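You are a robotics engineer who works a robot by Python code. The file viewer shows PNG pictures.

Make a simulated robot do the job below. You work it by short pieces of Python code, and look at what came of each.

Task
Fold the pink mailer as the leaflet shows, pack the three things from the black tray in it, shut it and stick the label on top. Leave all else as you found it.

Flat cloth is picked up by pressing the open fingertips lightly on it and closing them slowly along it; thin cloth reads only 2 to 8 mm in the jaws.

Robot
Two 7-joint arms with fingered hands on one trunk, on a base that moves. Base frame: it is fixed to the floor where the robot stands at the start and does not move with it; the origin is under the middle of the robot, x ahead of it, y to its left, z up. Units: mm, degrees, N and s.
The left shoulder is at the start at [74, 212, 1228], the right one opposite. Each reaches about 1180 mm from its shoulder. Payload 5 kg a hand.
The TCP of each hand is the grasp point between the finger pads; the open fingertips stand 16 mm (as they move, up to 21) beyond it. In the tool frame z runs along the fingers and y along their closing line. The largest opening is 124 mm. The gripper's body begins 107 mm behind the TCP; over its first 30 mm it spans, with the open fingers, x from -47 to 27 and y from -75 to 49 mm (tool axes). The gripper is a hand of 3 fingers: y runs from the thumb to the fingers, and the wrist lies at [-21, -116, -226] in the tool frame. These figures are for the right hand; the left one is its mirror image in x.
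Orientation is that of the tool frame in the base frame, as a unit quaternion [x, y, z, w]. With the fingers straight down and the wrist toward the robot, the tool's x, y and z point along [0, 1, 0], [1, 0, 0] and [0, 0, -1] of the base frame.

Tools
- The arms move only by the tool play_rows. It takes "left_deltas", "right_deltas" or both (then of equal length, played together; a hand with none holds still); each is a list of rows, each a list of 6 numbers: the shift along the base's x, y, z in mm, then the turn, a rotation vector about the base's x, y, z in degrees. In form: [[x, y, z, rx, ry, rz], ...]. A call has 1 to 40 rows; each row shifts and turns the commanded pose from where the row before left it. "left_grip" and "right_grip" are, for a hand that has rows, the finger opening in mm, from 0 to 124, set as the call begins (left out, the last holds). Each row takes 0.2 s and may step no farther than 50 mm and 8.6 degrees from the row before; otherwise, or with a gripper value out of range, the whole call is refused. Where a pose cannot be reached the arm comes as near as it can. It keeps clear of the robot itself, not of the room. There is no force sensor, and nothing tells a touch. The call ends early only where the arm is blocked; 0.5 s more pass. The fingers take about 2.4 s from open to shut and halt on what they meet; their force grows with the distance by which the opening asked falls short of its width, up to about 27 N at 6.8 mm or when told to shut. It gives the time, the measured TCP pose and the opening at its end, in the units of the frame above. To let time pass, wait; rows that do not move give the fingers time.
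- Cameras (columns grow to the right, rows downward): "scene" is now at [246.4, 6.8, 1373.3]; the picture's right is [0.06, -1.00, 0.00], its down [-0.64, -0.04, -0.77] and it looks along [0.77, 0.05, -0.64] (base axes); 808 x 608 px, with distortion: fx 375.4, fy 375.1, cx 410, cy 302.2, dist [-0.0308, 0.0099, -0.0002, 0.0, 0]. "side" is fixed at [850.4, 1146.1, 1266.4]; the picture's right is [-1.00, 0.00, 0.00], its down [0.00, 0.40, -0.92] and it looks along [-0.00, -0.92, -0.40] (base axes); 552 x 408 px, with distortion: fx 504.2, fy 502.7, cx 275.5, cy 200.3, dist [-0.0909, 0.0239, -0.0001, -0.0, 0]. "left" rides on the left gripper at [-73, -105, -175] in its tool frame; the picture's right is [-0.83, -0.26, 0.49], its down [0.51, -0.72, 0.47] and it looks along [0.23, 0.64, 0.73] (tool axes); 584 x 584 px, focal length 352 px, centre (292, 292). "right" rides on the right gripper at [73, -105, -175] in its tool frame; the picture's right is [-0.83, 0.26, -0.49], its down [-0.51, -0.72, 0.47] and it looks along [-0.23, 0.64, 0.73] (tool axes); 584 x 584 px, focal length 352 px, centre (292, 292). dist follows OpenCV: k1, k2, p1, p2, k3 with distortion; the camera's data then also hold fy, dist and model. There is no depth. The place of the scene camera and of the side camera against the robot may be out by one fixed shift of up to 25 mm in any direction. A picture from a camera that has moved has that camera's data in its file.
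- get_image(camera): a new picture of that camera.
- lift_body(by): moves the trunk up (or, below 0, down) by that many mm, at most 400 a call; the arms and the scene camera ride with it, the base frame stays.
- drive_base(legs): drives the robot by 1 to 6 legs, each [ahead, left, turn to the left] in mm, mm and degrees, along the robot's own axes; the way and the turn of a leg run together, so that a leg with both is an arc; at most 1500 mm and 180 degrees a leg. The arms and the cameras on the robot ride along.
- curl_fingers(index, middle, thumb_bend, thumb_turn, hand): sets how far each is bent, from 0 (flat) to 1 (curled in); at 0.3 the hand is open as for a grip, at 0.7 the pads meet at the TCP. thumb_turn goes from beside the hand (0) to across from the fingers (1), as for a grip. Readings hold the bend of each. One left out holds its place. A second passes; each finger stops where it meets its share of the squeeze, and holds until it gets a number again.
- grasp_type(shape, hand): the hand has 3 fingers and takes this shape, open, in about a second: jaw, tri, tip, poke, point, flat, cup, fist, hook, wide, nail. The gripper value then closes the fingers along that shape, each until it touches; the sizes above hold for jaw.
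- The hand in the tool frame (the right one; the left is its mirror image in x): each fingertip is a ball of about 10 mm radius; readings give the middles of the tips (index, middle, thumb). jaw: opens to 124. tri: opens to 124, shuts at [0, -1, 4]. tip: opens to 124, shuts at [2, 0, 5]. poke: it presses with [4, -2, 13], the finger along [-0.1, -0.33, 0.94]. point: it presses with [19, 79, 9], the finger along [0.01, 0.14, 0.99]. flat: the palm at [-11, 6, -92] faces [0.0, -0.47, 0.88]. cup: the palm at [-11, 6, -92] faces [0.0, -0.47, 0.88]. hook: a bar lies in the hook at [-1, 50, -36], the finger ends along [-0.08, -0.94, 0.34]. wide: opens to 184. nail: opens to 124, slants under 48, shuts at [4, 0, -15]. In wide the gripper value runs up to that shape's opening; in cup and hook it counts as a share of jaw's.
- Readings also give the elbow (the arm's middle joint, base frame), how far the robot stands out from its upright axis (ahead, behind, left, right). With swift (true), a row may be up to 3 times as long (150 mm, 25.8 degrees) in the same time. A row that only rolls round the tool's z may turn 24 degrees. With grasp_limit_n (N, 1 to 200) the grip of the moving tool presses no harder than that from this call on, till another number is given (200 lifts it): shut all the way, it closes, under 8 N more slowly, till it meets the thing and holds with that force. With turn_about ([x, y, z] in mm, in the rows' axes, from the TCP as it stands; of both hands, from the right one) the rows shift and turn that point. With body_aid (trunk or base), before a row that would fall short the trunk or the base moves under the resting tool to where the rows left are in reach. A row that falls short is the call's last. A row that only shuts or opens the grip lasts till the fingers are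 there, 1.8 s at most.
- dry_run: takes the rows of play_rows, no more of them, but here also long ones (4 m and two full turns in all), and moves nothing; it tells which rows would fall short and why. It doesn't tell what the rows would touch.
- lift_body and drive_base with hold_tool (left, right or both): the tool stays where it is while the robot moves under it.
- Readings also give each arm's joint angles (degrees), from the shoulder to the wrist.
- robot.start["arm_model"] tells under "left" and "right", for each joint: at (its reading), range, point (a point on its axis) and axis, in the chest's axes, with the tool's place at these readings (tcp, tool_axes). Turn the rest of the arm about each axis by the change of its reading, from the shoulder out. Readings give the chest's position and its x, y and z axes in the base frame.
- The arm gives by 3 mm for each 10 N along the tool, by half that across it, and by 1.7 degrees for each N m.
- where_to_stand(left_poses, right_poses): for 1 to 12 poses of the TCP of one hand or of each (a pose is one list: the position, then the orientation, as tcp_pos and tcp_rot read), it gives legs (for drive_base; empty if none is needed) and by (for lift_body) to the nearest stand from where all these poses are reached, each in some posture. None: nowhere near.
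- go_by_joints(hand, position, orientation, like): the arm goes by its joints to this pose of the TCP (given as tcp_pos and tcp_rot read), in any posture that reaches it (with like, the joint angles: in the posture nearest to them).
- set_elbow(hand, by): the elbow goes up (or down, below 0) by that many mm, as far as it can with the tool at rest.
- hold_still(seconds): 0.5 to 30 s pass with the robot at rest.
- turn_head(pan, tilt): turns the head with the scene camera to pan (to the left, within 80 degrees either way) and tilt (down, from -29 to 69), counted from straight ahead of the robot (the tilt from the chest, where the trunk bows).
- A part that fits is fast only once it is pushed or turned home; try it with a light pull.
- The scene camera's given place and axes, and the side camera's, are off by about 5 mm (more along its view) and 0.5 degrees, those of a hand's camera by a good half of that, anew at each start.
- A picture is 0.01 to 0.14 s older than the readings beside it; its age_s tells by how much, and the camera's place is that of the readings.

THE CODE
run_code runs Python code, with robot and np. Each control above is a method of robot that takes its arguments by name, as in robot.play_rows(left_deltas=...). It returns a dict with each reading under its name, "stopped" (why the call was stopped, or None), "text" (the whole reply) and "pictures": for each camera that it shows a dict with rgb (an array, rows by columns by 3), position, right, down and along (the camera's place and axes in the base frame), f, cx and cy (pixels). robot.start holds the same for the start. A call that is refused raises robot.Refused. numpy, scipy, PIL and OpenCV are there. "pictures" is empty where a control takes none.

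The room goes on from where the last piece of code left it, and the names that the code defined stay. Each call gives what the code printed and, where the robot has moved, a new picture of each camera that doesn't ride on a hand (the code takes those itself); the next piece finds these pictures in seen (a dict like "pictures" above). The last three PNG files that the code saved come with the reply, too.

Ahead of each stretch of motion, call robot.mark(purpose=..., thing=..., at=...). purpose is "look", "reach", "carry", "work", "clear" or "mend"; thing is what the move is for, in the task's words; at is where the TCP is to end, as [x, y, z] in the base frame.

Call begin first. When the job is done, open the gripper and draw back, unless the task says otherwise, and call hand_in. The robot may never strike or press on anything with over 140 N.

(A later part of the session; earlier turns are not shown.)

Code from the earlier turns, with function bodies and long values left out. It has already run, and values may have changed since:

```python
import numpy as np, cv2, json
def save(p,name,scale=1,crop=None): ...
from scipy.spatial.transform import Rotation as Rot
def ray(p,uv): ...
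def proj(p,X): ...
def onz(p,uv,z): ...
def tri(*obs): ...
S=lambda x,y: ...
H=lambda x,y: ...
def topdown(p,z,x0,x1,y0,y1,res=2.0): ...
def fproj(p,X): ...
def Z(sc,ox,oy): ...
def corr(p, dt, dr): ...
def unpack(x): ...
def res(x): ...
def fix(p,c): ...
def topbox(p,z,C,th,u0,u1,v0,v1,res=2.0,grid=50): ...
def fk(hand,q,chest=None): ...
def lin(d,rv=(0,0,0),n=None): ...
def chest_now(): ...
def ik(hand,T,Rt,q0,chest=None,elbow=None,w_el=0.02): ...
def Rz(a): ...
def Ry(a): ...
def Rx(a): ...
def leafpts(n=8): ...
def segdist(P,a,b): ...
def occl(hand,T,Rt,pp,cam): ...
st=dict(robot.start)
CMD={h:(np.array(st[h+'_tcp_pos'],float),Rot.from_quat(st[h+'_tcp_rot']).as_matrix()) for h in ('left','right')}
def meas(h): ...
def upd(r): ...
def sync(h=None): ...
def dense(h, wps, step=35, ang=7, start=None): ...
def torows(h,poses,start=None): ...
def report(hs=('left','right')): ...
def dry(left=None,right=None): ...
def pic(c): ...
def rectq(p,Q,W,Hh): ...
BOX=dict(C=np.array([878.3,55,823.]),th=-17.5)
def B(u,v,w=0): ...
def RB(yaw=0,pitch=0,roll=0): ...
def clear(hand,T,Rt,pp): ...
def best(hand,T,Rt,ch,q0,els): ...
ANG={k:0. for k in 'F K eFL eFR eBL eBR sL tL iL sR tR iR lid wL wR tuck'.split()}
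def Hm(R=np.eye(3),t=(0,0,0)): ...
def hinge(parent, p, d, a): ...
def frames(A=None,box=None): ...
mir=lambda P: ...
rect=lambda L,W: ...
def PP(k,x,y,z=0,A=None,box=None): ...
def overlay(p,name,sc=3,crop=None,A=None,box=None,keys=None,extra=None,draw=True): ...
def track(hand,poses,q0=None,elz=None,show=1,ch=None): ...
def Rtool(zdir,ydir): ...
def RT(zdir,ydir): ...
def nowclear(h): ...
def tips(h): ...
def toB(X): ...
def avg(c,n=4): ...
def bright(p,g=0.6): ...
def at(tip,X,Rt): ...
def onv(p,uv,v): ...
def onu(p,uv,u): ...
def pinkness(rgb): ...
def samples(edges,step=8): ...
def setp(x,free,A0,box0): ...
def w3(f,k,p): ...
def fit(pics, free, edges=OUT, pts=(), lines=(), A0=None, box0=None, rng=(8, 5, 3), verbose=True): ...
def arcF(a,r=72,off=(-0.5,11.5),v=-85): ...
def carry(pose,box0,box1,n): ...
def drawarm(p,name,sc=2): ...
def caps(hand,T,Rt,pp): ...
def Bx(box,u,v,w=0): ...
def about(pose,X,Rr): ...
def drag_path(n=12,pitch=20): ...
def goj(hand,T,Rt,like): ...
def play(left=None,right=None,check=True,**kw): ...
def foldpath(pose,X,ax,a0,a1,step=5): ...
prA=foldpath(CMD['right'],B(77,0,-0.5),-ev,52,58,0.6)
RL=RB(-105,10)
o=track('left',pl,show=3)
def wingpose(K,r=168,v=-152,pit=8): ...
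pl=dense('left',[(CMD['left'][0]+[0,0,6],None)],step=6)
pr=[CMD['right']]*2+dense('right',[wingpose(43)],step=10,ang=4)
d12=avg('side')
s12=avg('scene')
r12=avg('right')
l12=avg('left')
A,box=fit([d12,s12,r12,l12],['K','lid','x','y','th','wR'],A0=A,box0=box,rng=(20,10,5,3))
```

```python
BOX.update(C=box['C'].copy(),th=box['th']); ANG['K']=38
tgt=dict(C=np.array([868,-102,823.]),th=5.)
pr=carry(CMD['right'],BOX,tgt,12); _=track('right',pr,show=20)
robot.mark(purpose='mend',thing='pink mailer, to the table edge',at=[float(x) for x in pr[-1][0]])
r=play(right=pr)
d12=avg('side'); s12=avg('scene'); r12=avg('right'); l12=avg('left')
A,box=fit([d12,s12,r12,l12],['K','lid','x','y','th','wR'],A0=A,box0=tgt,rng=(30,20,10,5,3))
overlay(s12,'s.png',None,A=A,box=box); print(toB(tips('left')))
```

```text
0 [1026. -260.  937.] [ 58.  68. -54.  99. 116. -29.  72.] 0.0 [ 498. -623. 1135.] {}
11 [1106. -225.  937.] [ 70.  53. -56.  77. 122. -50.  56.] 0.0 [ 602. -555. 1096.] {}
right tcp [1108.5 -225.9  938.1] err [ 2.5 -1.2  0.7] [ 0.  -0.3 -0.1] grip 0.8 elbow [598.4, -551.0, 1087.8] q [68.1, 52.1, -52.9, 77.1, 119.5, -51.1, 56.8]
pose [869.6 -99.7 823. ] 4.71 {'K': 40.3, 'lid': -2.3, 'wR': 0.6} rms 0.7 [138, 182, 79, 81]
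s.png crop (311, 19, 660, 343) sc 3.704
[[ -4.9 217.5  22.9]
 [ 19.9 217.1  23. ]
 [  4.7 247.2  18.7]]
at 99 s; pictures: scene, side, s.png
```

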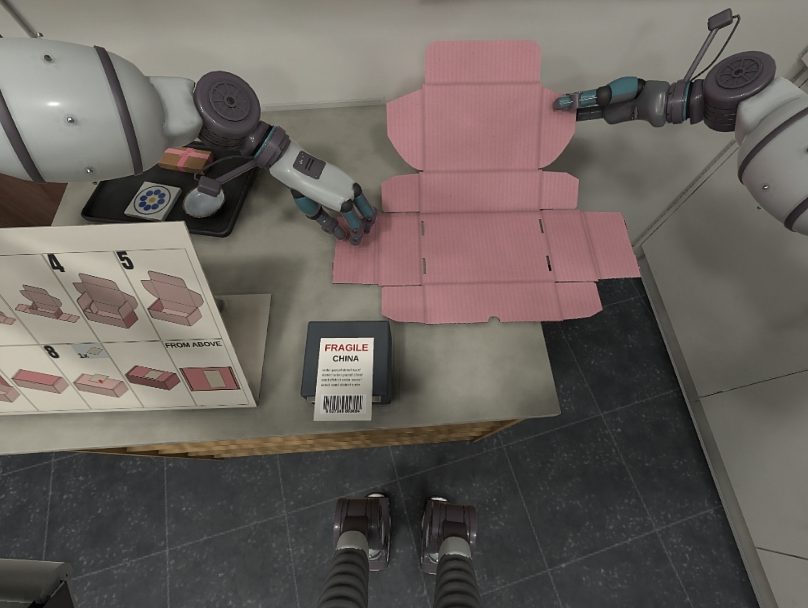

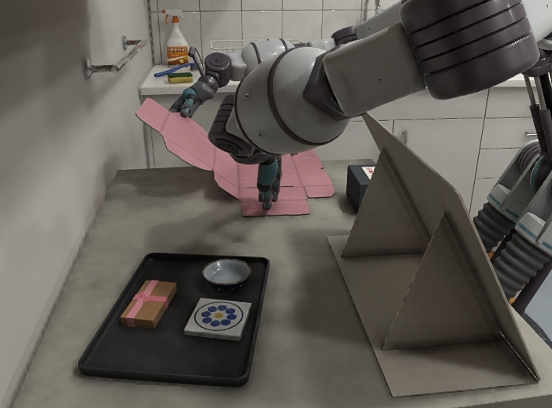

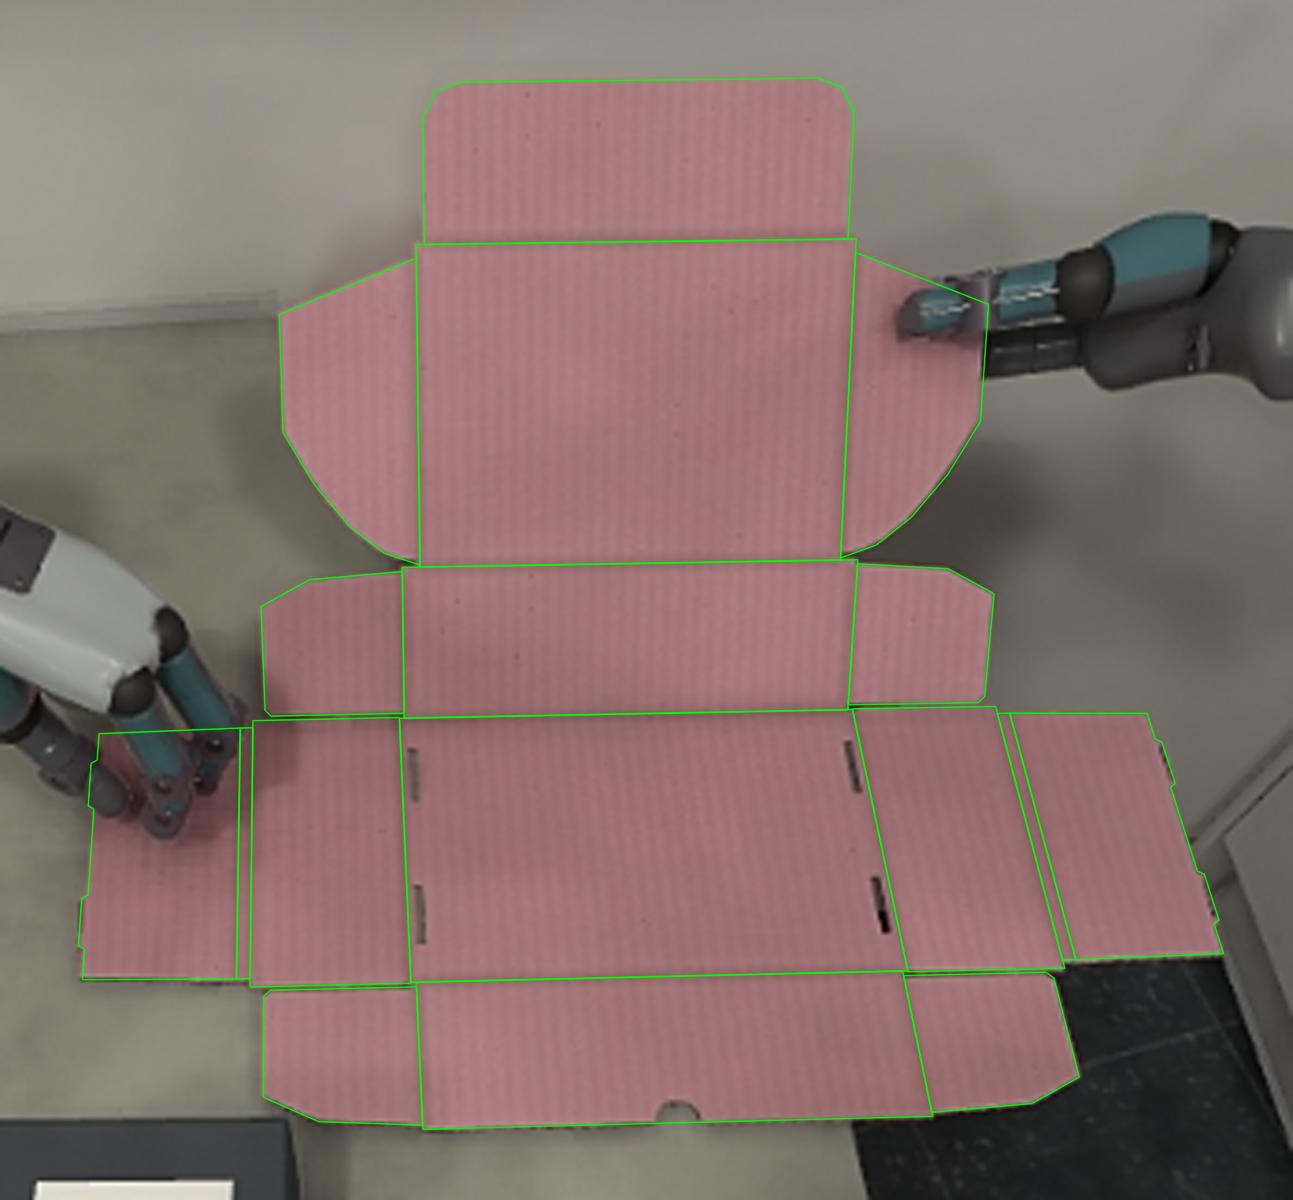

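```python
BOX.update(C=np.array([869.4,-99.9,823.]),th=4.7); eu,ev=Rz(BOX['th'])[:,0],Rz(BOX['th'])[:,1]
pb=toB(CMD['right'][0]); K0=np.degrees(np.arctan2(pb[2],pb[0]-77)); print(pb,K0)
pl=dense('left',[(CMD['left'][0]+[0,0,-10],None)],step=4)
prB=foldpath(CMD['right'],B(77,0,-0.5),-ev,K0,150,6); _=track('right',prB,show=6)
robot.mark(purpose='work',thing='back wall of the pink mailer',at=[float(x) for x in prB[-1][0]])
r=play(left=pl,right=[CMD['right']]*3+prB)
d12=avg('side'); s12=avg('scene'); l12=avg('left')
A,box=fit([d12,s12,l12],['K','lid','x','y','th','wR'],A0=dict(ANG,K=148),rng=(30,20,10,5,3))
overlay(s12,'s.png',None,A=A,box=box); overlay(l12,'l.png',2,(0,0,584,584),A=A,box=box)
```

```text
[ 225.5 -143.7  114.4] 37.61373196576558
0 [1093. -226.  952.] [ 65.  54. -50.  81. 121. -47.  53.] 0.0 [ 581. -564. 1087.] {}
6 [ 993. -234. 1007.] [ 37.  59. -26. 100. 141. -32.   7.] 0.0 [ 457. -594. 1050.] {}
12 [ 880. -243.  993.] [ 15.  48.  -6. 103. 163. -46. -47.] 0.0 [ 353. -546.  968.] {}
18 [ 796. -250.  916.] [ 14.  35.  -2.  90. 164. -80. -80.] 0.0 [ 335. -465.  898.] {}
left tcp [867.  146.9 841.2] err [ 1.8 -0.2  2.2] [0.2 0.2 0. ] grip 11.4 elbow [655.0, 598.6, 1224.9] q [102.2, 53.9, -107.8, 104.9, 127.8, -43.2, -77.9]
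right tcp [ 795.9 -251.4  914.4] err [ 0.3 -1.2 -1.7] [ 0.5 -0.4 -0.7] grip 0.7 elbow [339.8, -358.2, 839.5] q [15.5, 19.1, 14.0, 89.6, 146.7, -86.7, -65.0]
pose [ 866.7 -100.3  823. ] 3.83 {'K': 135.0, 'lid': 21.4, 'wR': 7.3} rms 0.62 [78, 85, 84]
s.png crop (311, 191, 661, 343) sc 4.0
l.png crop (0, 0, 584, 584) sc 2
at 105 s; pictures: scene, side, s.png, l.png
```

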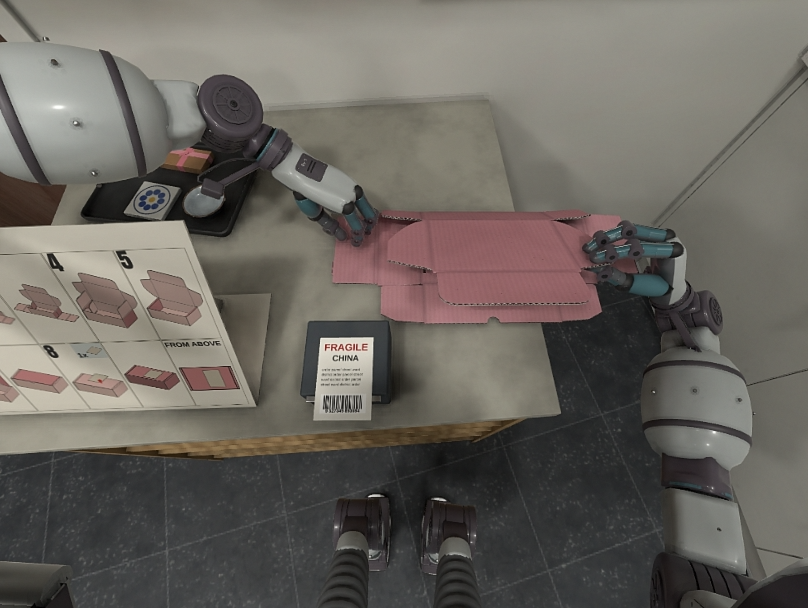

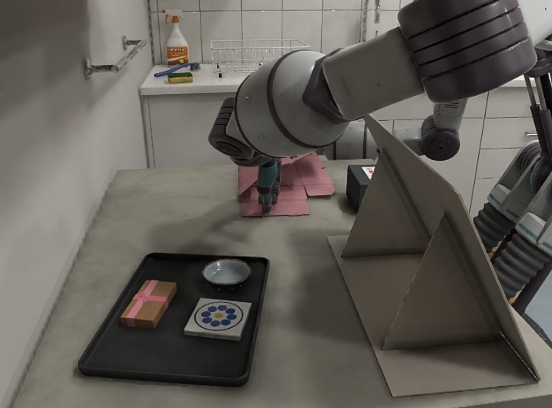

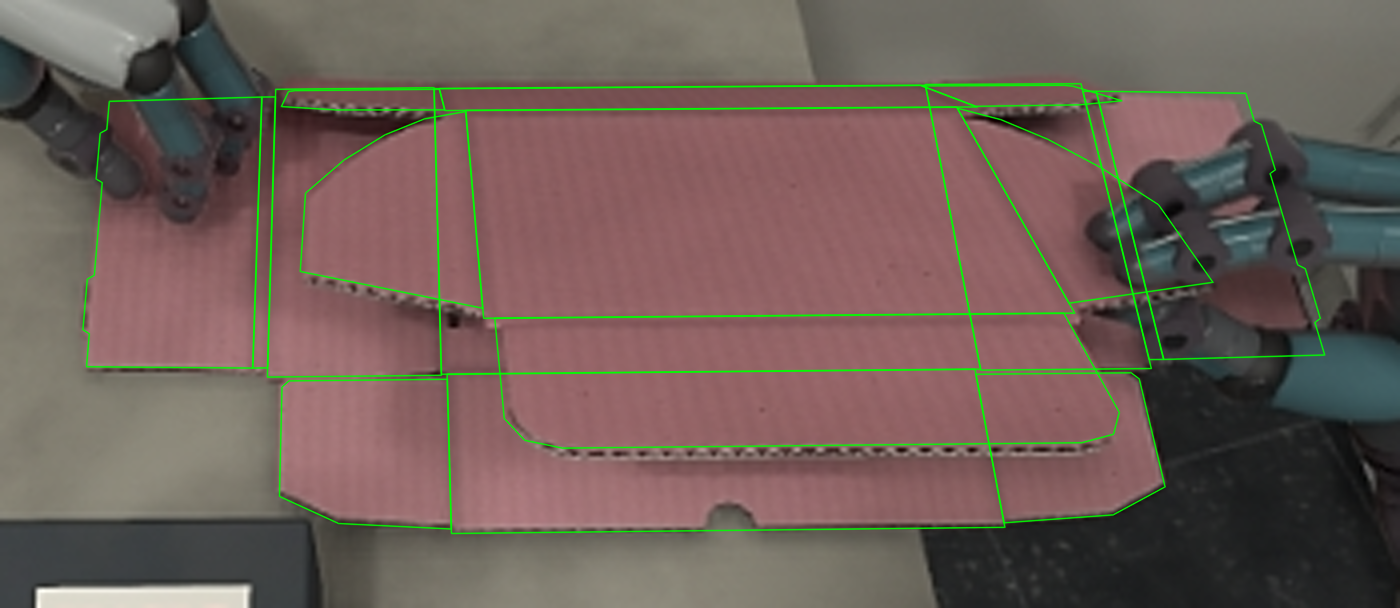

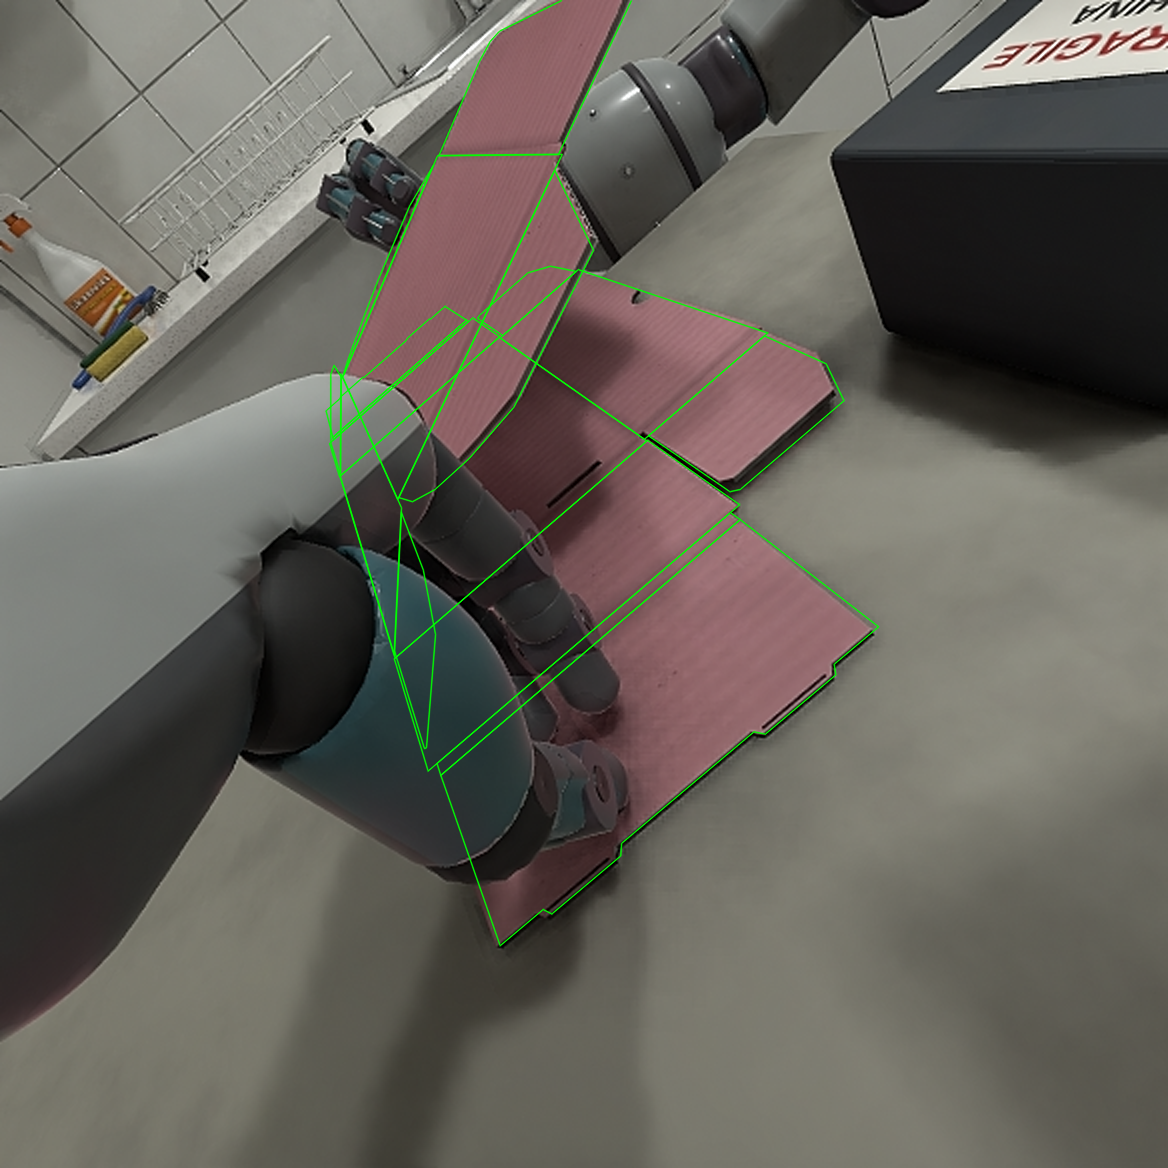

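```python
BOX.update(C=np.array([867.5,-100.2,823.]),th=4.1); eu,ev=Rz(BOX['th'])[:,0],Rz(BOX['th'])[:,1]
pr=foldpath(CMD['right'],B(77,0,-0.5),-ev,150,160,4)
r=play(right=pr+[pr[-1]]*3)
d12=avg('side',2); s12=avg('scene',2); l12=avg('left',2)
A,box=fit([d12,s12,l12],['K','lid','x','y','th','wR'],A0=dict(A,K=145),rng=(20,10,5,3))
pr=foldpath(CMD['right'],B(77,0,-0.5),-ev,160,100,7)
r=play(right=pr)
r=play(right=[CMD['right']],rg=110); print(toB(tips('right')))
d12=avg('side'); s12=avg('scene'); l12=avg('left'); r12=avg('right')
A,box=fit([d12,s12,l12,r12],['K','lid','x','y','th','wR'],A0=dict(ANG,K=83),rng=(30,20,10,5,3))
overlay(r12,'r.png',2,(0,0,584,584),A=A,box=box,extra=tips('right')); overlay(d12,'d.png',5,(120,20,360,240),A=A,box=box,extra=tips('right'))
```

```text
right tcp [ 782.7 -251.6  888.5] err [ 0.9 -0.4  1.5] [ 0.2 -0.6 -0.2] grip 0.0 elbow [357.1, -347.9, 837.2] q [17.8, 17.8, 13.7, 83.7, 147.4, -96.9, -74.2]
pose [ 863.4 -100.4  823. ] 3.06 {'K': 139.9, 'lid': 28.1, 'wR': 6.7} rms 0.7 [84, 78, 82]
right tcp [ 922.8 -242.1 1005.8] err [-1.1 -1.1  1. ] [-0.1 -0.2  0.4] grip 0.0 elbow [373.5, -517.1, 940.3] q [19.3, 42.9, -0.7, 103.0, 138.1, -43.7, -13.3]
right tcp [ 923.3 -242.6 1004.4] err [-0.6 -1.6 -0.4] [-0.3  0.1 -0. ] grip 111.8 elbow [374.1, -516.5, 939.4] q [19.2, 43.0, -0.9, 103.2, 137.8, -43.2, -13.1]
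[[ 105.9 -145.5  207. ]
 [ 112.6 -147.6  183. ]
 [ -17.2 -137.8  162.9]]
pose [866.9 -99.7 823. ] 4.01 {'K': 77.2, 'lid': 11.7, 'wR': 2.6} rms 0.58 [76, 182, 100, 61]
r.png crop (0, 0, 584, 584) sc 2
d.png crop (120, 20, 360, 240) sc 5
at 111 s; pictures: scene, side, r.png, d.png
```

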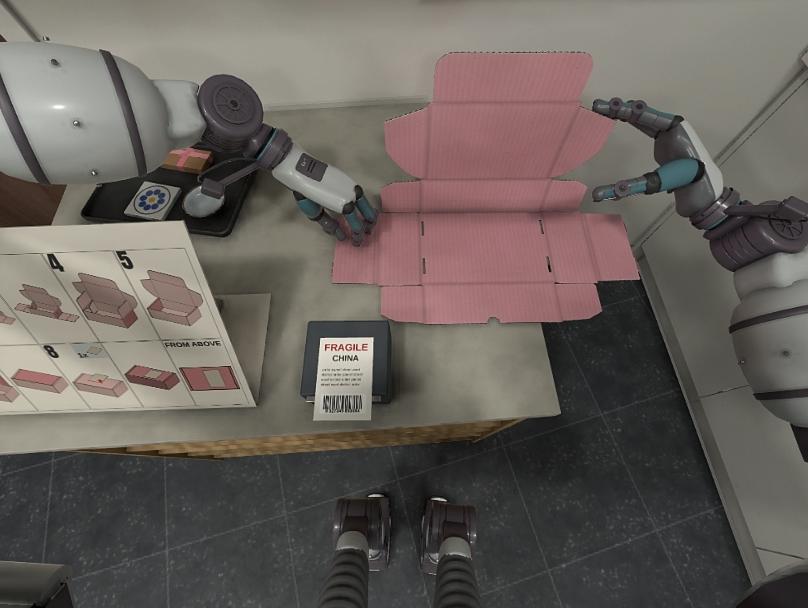

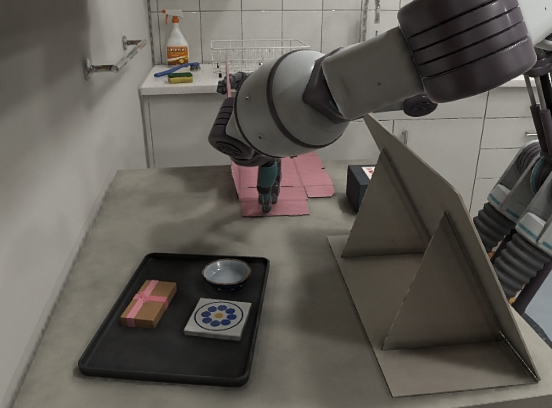

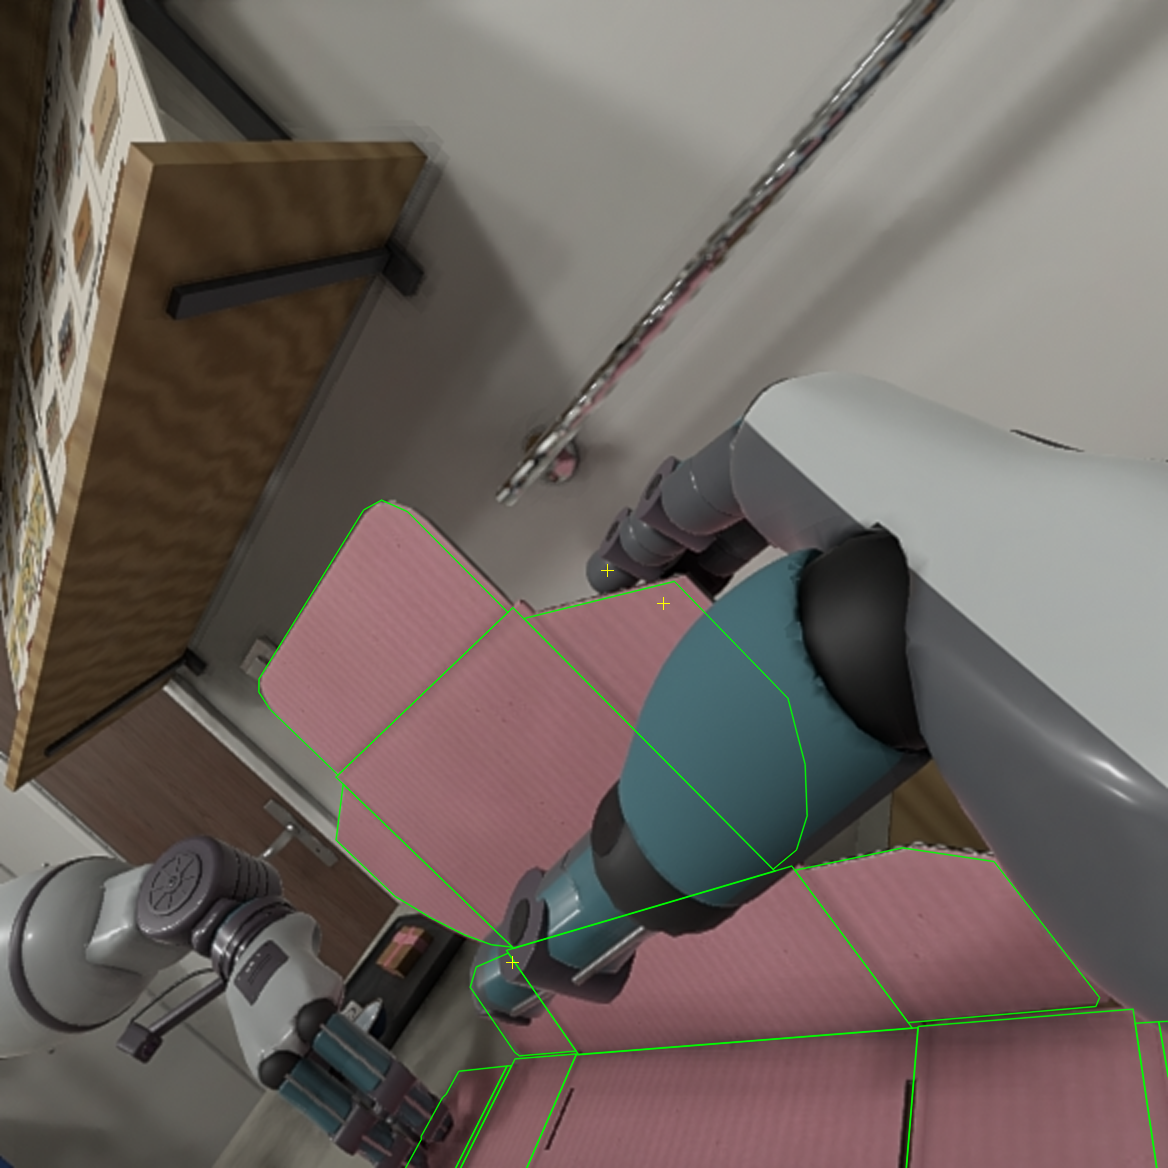

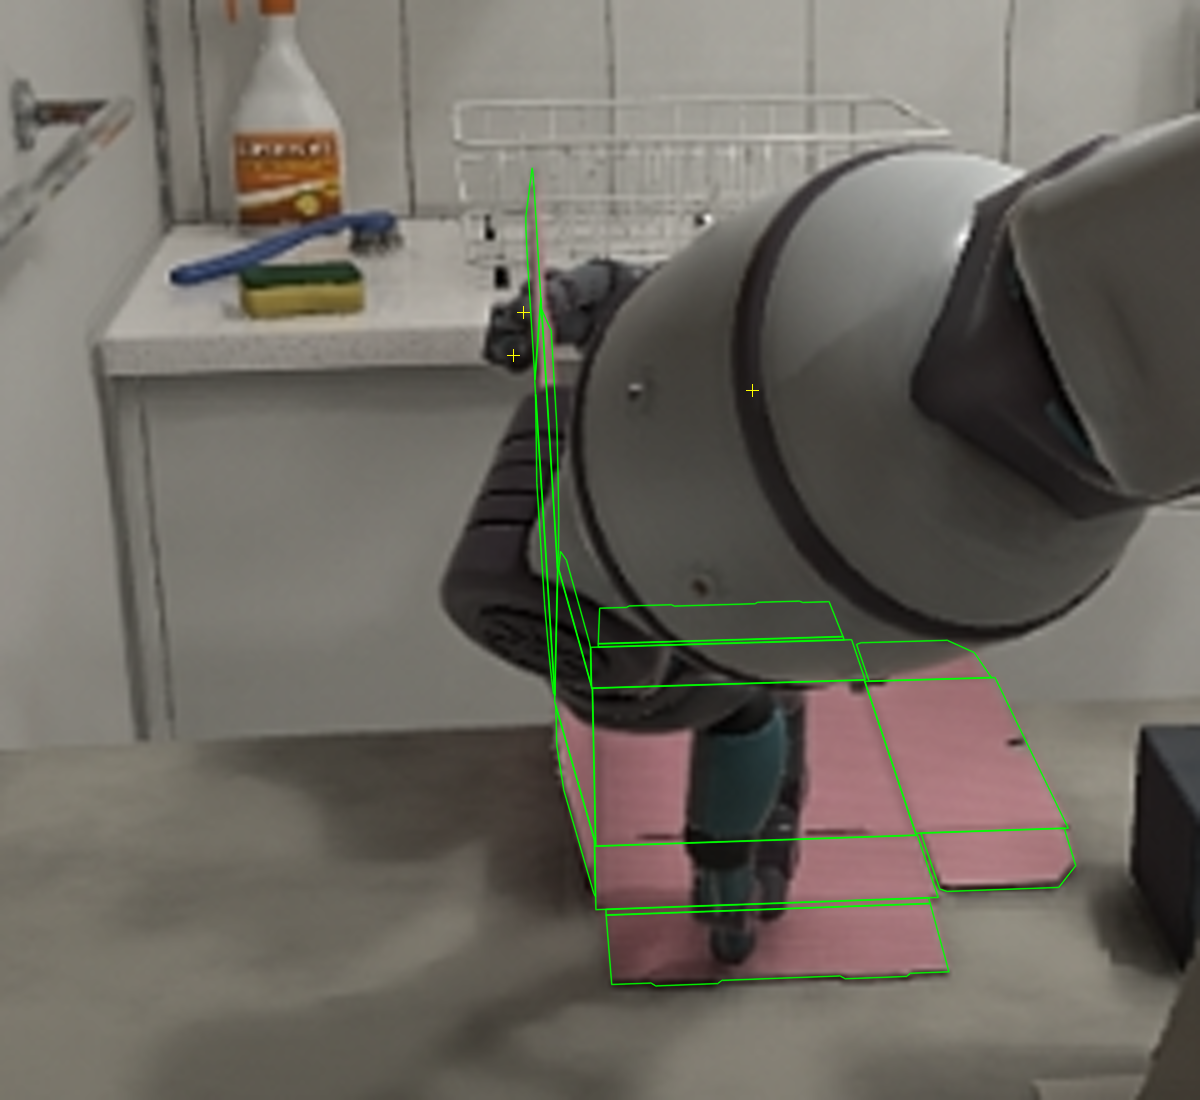

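```python
pr=foldpath(CMD['right'],B(77,0,-0.5),-ev,100,78,6)
robot.mark(purpose='clear',thing='lid wing of the pink mailer',at=[float(x) for x in pr[-1][0]])
r=play(right=pr); print(toB(tips('right')))
d12=avg('side'); s12=avg('scene'); l12=avg('left'); r12=avg('right')
A,box=fit([d12,s12,l12,r12],['K','lid','x','y','th','wR'],A0=dict(A,K=65),rng=(30,20,10,5,3))
def gap(k,X,A=None,box=None): return (np.linalg.inv(frames(A,box)[k])@np.c_[X,np.ones(len(X))].T).T[:,:3]
print(gap('wR',tips('right'),A,box))
overlay(r12,'r.png',2,(0,0,584,584),A=A,box=box,extra=tips('right'))
```

```text
right tcp [ 994.5 -236.2 1000.7] err [ 0.3 -0.3 -2.3] [ 0.  -0.   0.4] grip 111.9 elbow [451.6, -575.5, 1018.1] q [34.4, 54.6, -19.6, 98.8, 132.6, -35.6, 13.9]
[[ 182.6 -143.8  179. ]
 [ 179.9 -145.9  154.2]
 [  51.8 -136.9  183.9]]
pose [866.6 -99.4 823. ] 4.02 {'K': 69.6, 'lid': 11.1, 'wR': 5.4} rms 0.59 [112, 178, 97, 61]
[[ 31.4 120.9 -64.9]
 [ 33.3  96.  -66.5]
 [ 37.  104.4  64.9]]
r.png crop (0, 0, 584, 584) sc 2
at 112 s; pictures: scene, side, r.png
```

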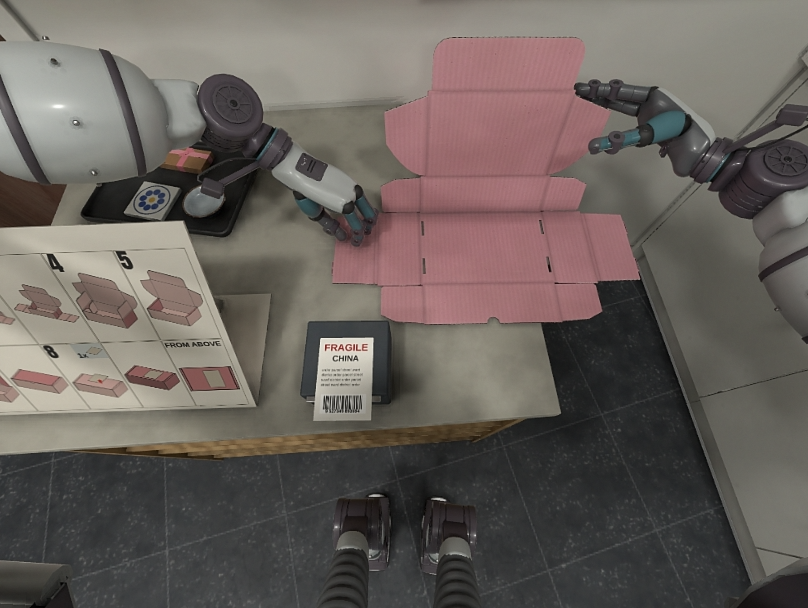

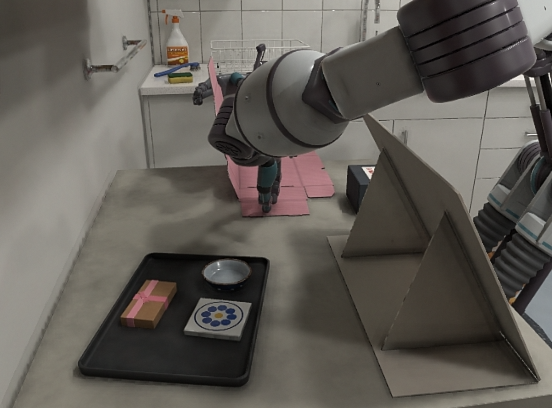

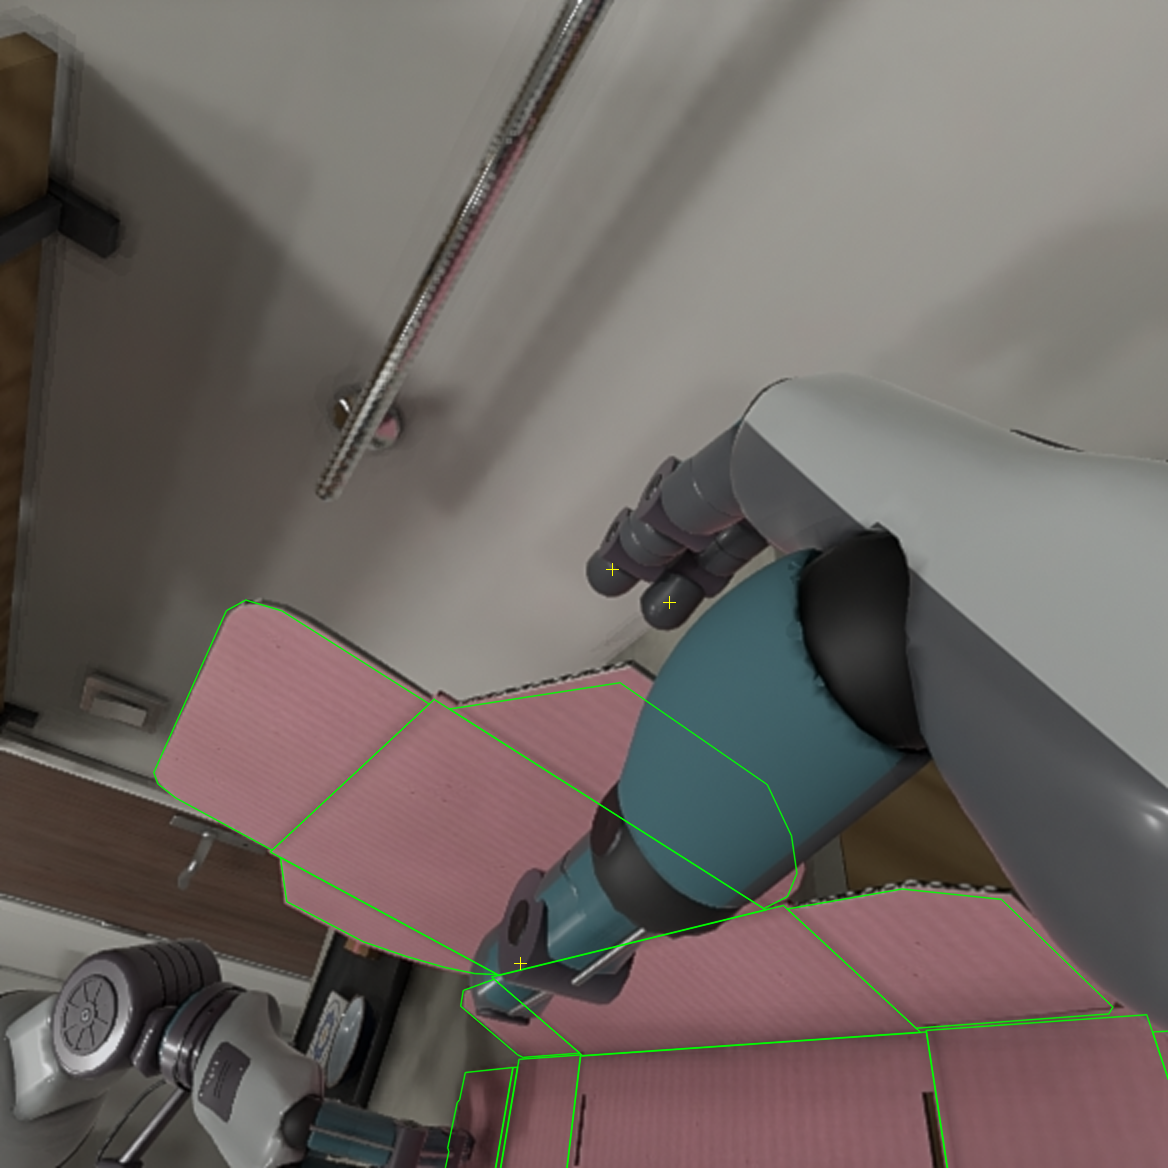

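```python
BOX.update(C=np.array([866.7,-99.5,823.]),th=4.0); eu,ev=Rz(BOX['th'])[:,0],Rz(BOX['th'])[:,1]
robot.mark(purpose='work',thing='back wall of the pink mailer',at=[float(x) for x in B(-85,-142,85)])
r=play(right=[CMD['right']],rg=12)
r=play(right=[CMD['right']],rg=0); print(st['right_grip_width'])
pb=toB(CMD['right'][0]); K0=np.degrees(np.arctan2(pb[2],pb[0]-77)); print(pb,K0)
prB=foldpath(CMD['right'],B(77,0,-0.5),-ev,K0,154,7)
r=play(right=prB)
d12=avg('side',2); s12=avg('scene',2); l12=avg('left',2)
A,box=fit([d12,s12,l12],['K','lid','x','y','th','wR'],A0=dict(A,K=138,lid=24),rng=(20,10,5,3))
overlay(s12,'s.png',None,A=A,box=box)
```

```text
right tcp [ 994.2 -236.5 1001. ] err [-0.  -0.6 -2. ] [-0.1 -0.1  0.2] grip 13.2 elbow [449.6, -576.4, 1016.6] q [34.3, 54.8, -19.6, 98.9, 132.4, -35.4, 13.9]
right tcp [ 994.3 -236.5 1001.1] err [ 0.1 -0.6 -1.9] [-0.1 -0.2  0.2] grip 4.0 elbow [449.6, -576.4, 1016.6] q [34.3, 54.8, -19.6, 98.9, 132.4, -35.3, 13.9]
4.0
[ 117.7 -145.   180. ] 77.25487199869474
right tcp [ 786.6 -249.9  905.1] err [-1.   0.5  1.6] [ 0.2 -0.5 -0.9] grip 4.0 elbow [343.2, -350.8, 837.2] q [15.8, 18.2, 14.3, 87.8, 146.9, -91.0, -69.2]
pose [ 859.7 -100.1  823. ] 2.5 {'K': 137.7, 'lid': 23.3, 'wR': 5.0} rms 0.65 [79, 86, 90]
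s.png crop (310, 193, 662, 347) sc 3.977
at 118 s; pictures: scene, side, s.png
```

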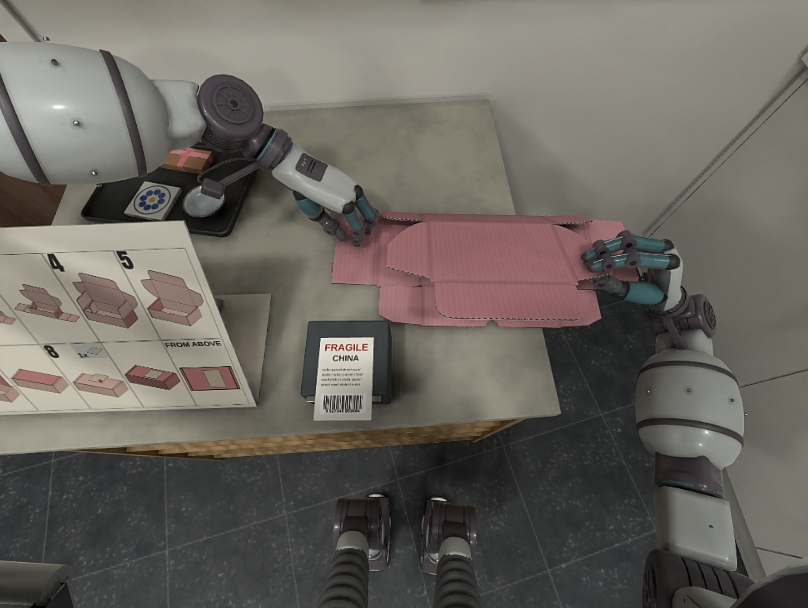

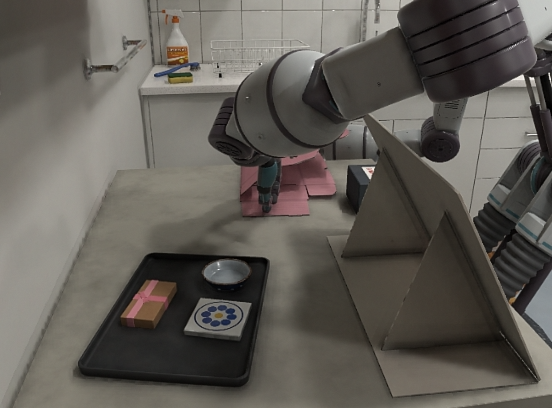

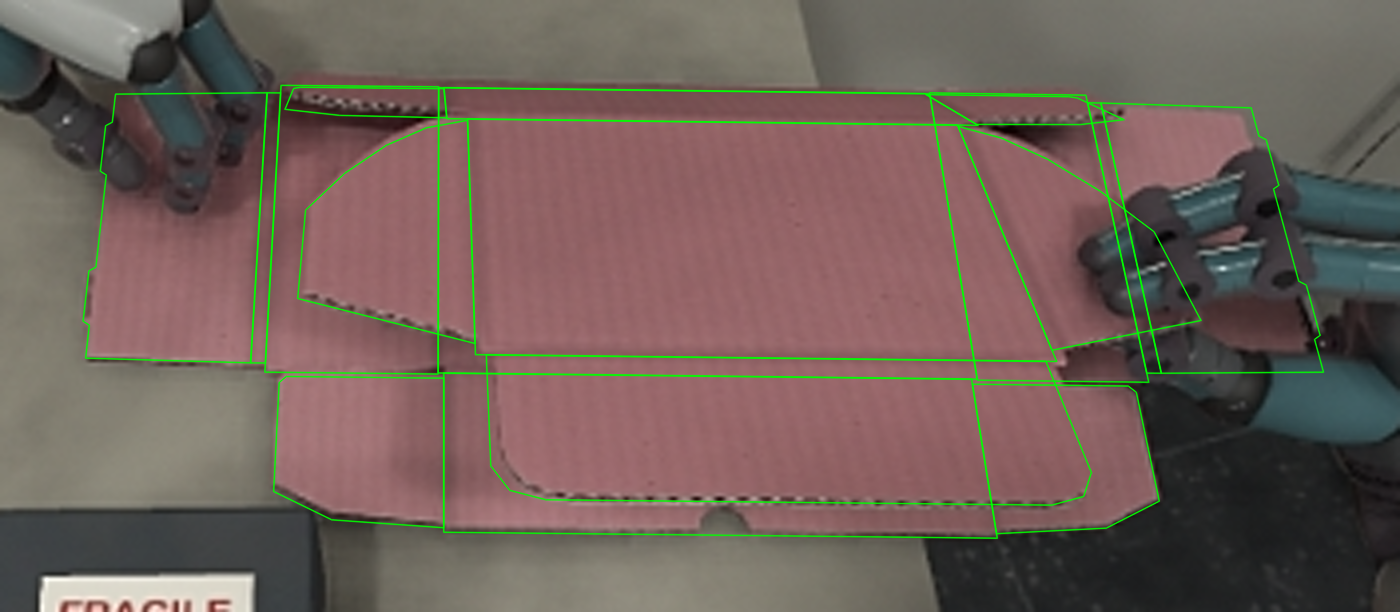

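```python
BOX.update(C=np.array([860,-100,823.]),th=2.6); eu,ev=Rz(BOX['th'])[:,0],Rz(BOX['th'])[:,1]
RL=RB(-100,2)
pl0=dense('left',[(B(20,250,75),RB(-103,8)),(B(28,170,95),RL),(B(30,45,88),RL),(B(30,42,72),RL,16)],step=32)
pl1=dense('left',[(B(24,42,48),RL),(B(21,42,24),RL)],step=7,start=pl0[-1])
_=track('left',pl0+pl1,show=4)
pb=toB(CMD['right'][0]); print(pb)
n=len(pl1); pr1=dense('right',[(B(pb[0]-8,pb[1],62),None)],step=22.5/n)
robot.mark(purpose='work',thing='back wall of the pink mailer',at=[float(x) for x in pl1[-1][0]])
r=play(left=pl0,lg=4); print(nowclear('left'))
s12=pic('scene'); overlay(s12,'a.png',None,A=A,box=box)
r=play(left=pl1,right=pr1); print(nowclear('left'),toB(tips('left')))
d12=avg('side',2); s12=avg('scene',2); l12=avg('left',2)
A,box=fit([d12,s12,l12],['K','lid','x','y','th','wR'],A0=dict(A,K=170,lid=-15),rng=(20,10,5,3))
overlay(l12,'l.png',2,(0,0,584,584),A=A,box=box); overlay(d12,'d.png',8,(210,120,370,230),A=A,box=box)
```

```text
0 [867. 149. 868.] [ 104.   55. -107.  107.  126.  -44.  -74.] 0.0 [ 650.  605. 1239.] {'leaf': (45, 'bulb')}
4 [880.  71. 918.] [ 109.   47. -105.  111.  111.  -44.  -49.] 0.0 [ 703.  559. 1261.] {'leaf': (85, 'bulb')}
8 [888. -54. 911.] [ 107.   33. -103.  106.  104.  -42.  -36.] 0.0 [ 770.  466. 1245.] {'leaf': (97, 'upper')}
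12 [885. -57. 883.] [ 106.   32. -105.  105.  103.  -39.  -37.] 0.0 [ 773.  459. 1236.] {'leaf': (89, 'upper')}
16 [881. -57. 859.] [ 105.   32. -107.  104.  102.  -37.  -37.] 0.0 [ 774.  455. 1228.] {'leaf': (82, 'bulb')}
18 [879. -57. 847.] [ 105.   31. -108.  103.  102.  -36.  -38.] 0.0 [ 774.  452. 1224.] {'leaf': (79, 'bulb')}
[ -79.1 -147.    80.5]
left tcp [890.7 -58.4 896.2] err [ 2.6 -1.7  1.2] [-0.2  0.2 -0.3] grip 3.5 elbow [784.2, 443.5, 1291.9] q [114.7, 30.0, -114.5, 104.2, 113.4, -33.1, -41.6]
{'leaf': (118, 'bulb')}
a.png crop (309, 193, 662, 348) sc 3.966
left tcp [880.4 -64.3 875.2] err [ 1.3 -7.2 28.2] [-1.3  1.   0.2] grip 3.8 elbow [785.3, 440.5, 1268.5] q [111.2, 29.7, -113.8, 103.3, 112.2, -32.0, -41.8]
right tcp [ 776.2 -251.4  885.4] err [-3.5 -0.6  0.4] [ 0.1 -0.6 -0.3] grip 3.7 elbow [337.6, -350.3, 838.9] q [15.5, 18.4, 13.5, 85.4, 146.9, -93.1, -71.1]
{'leaf': (99, 'bulb')} [[11.9 31.4 49.8]
 [34.9 19.4 47.6]
 [23.8 46.2 47.7]]
pose [858.1 -99.5 823. ] 4.3 {'K': 175.9, 'lid': -17.7, 'wR': -21.4} rms 0.56 [101, 82, 22]
l.png crop (0, 0, 584, 584) sc 2
d.png crop (210, 120, 370, 230) sc 8
at 124 s; pictures: scene, side, a.png, l.png, d.png
```

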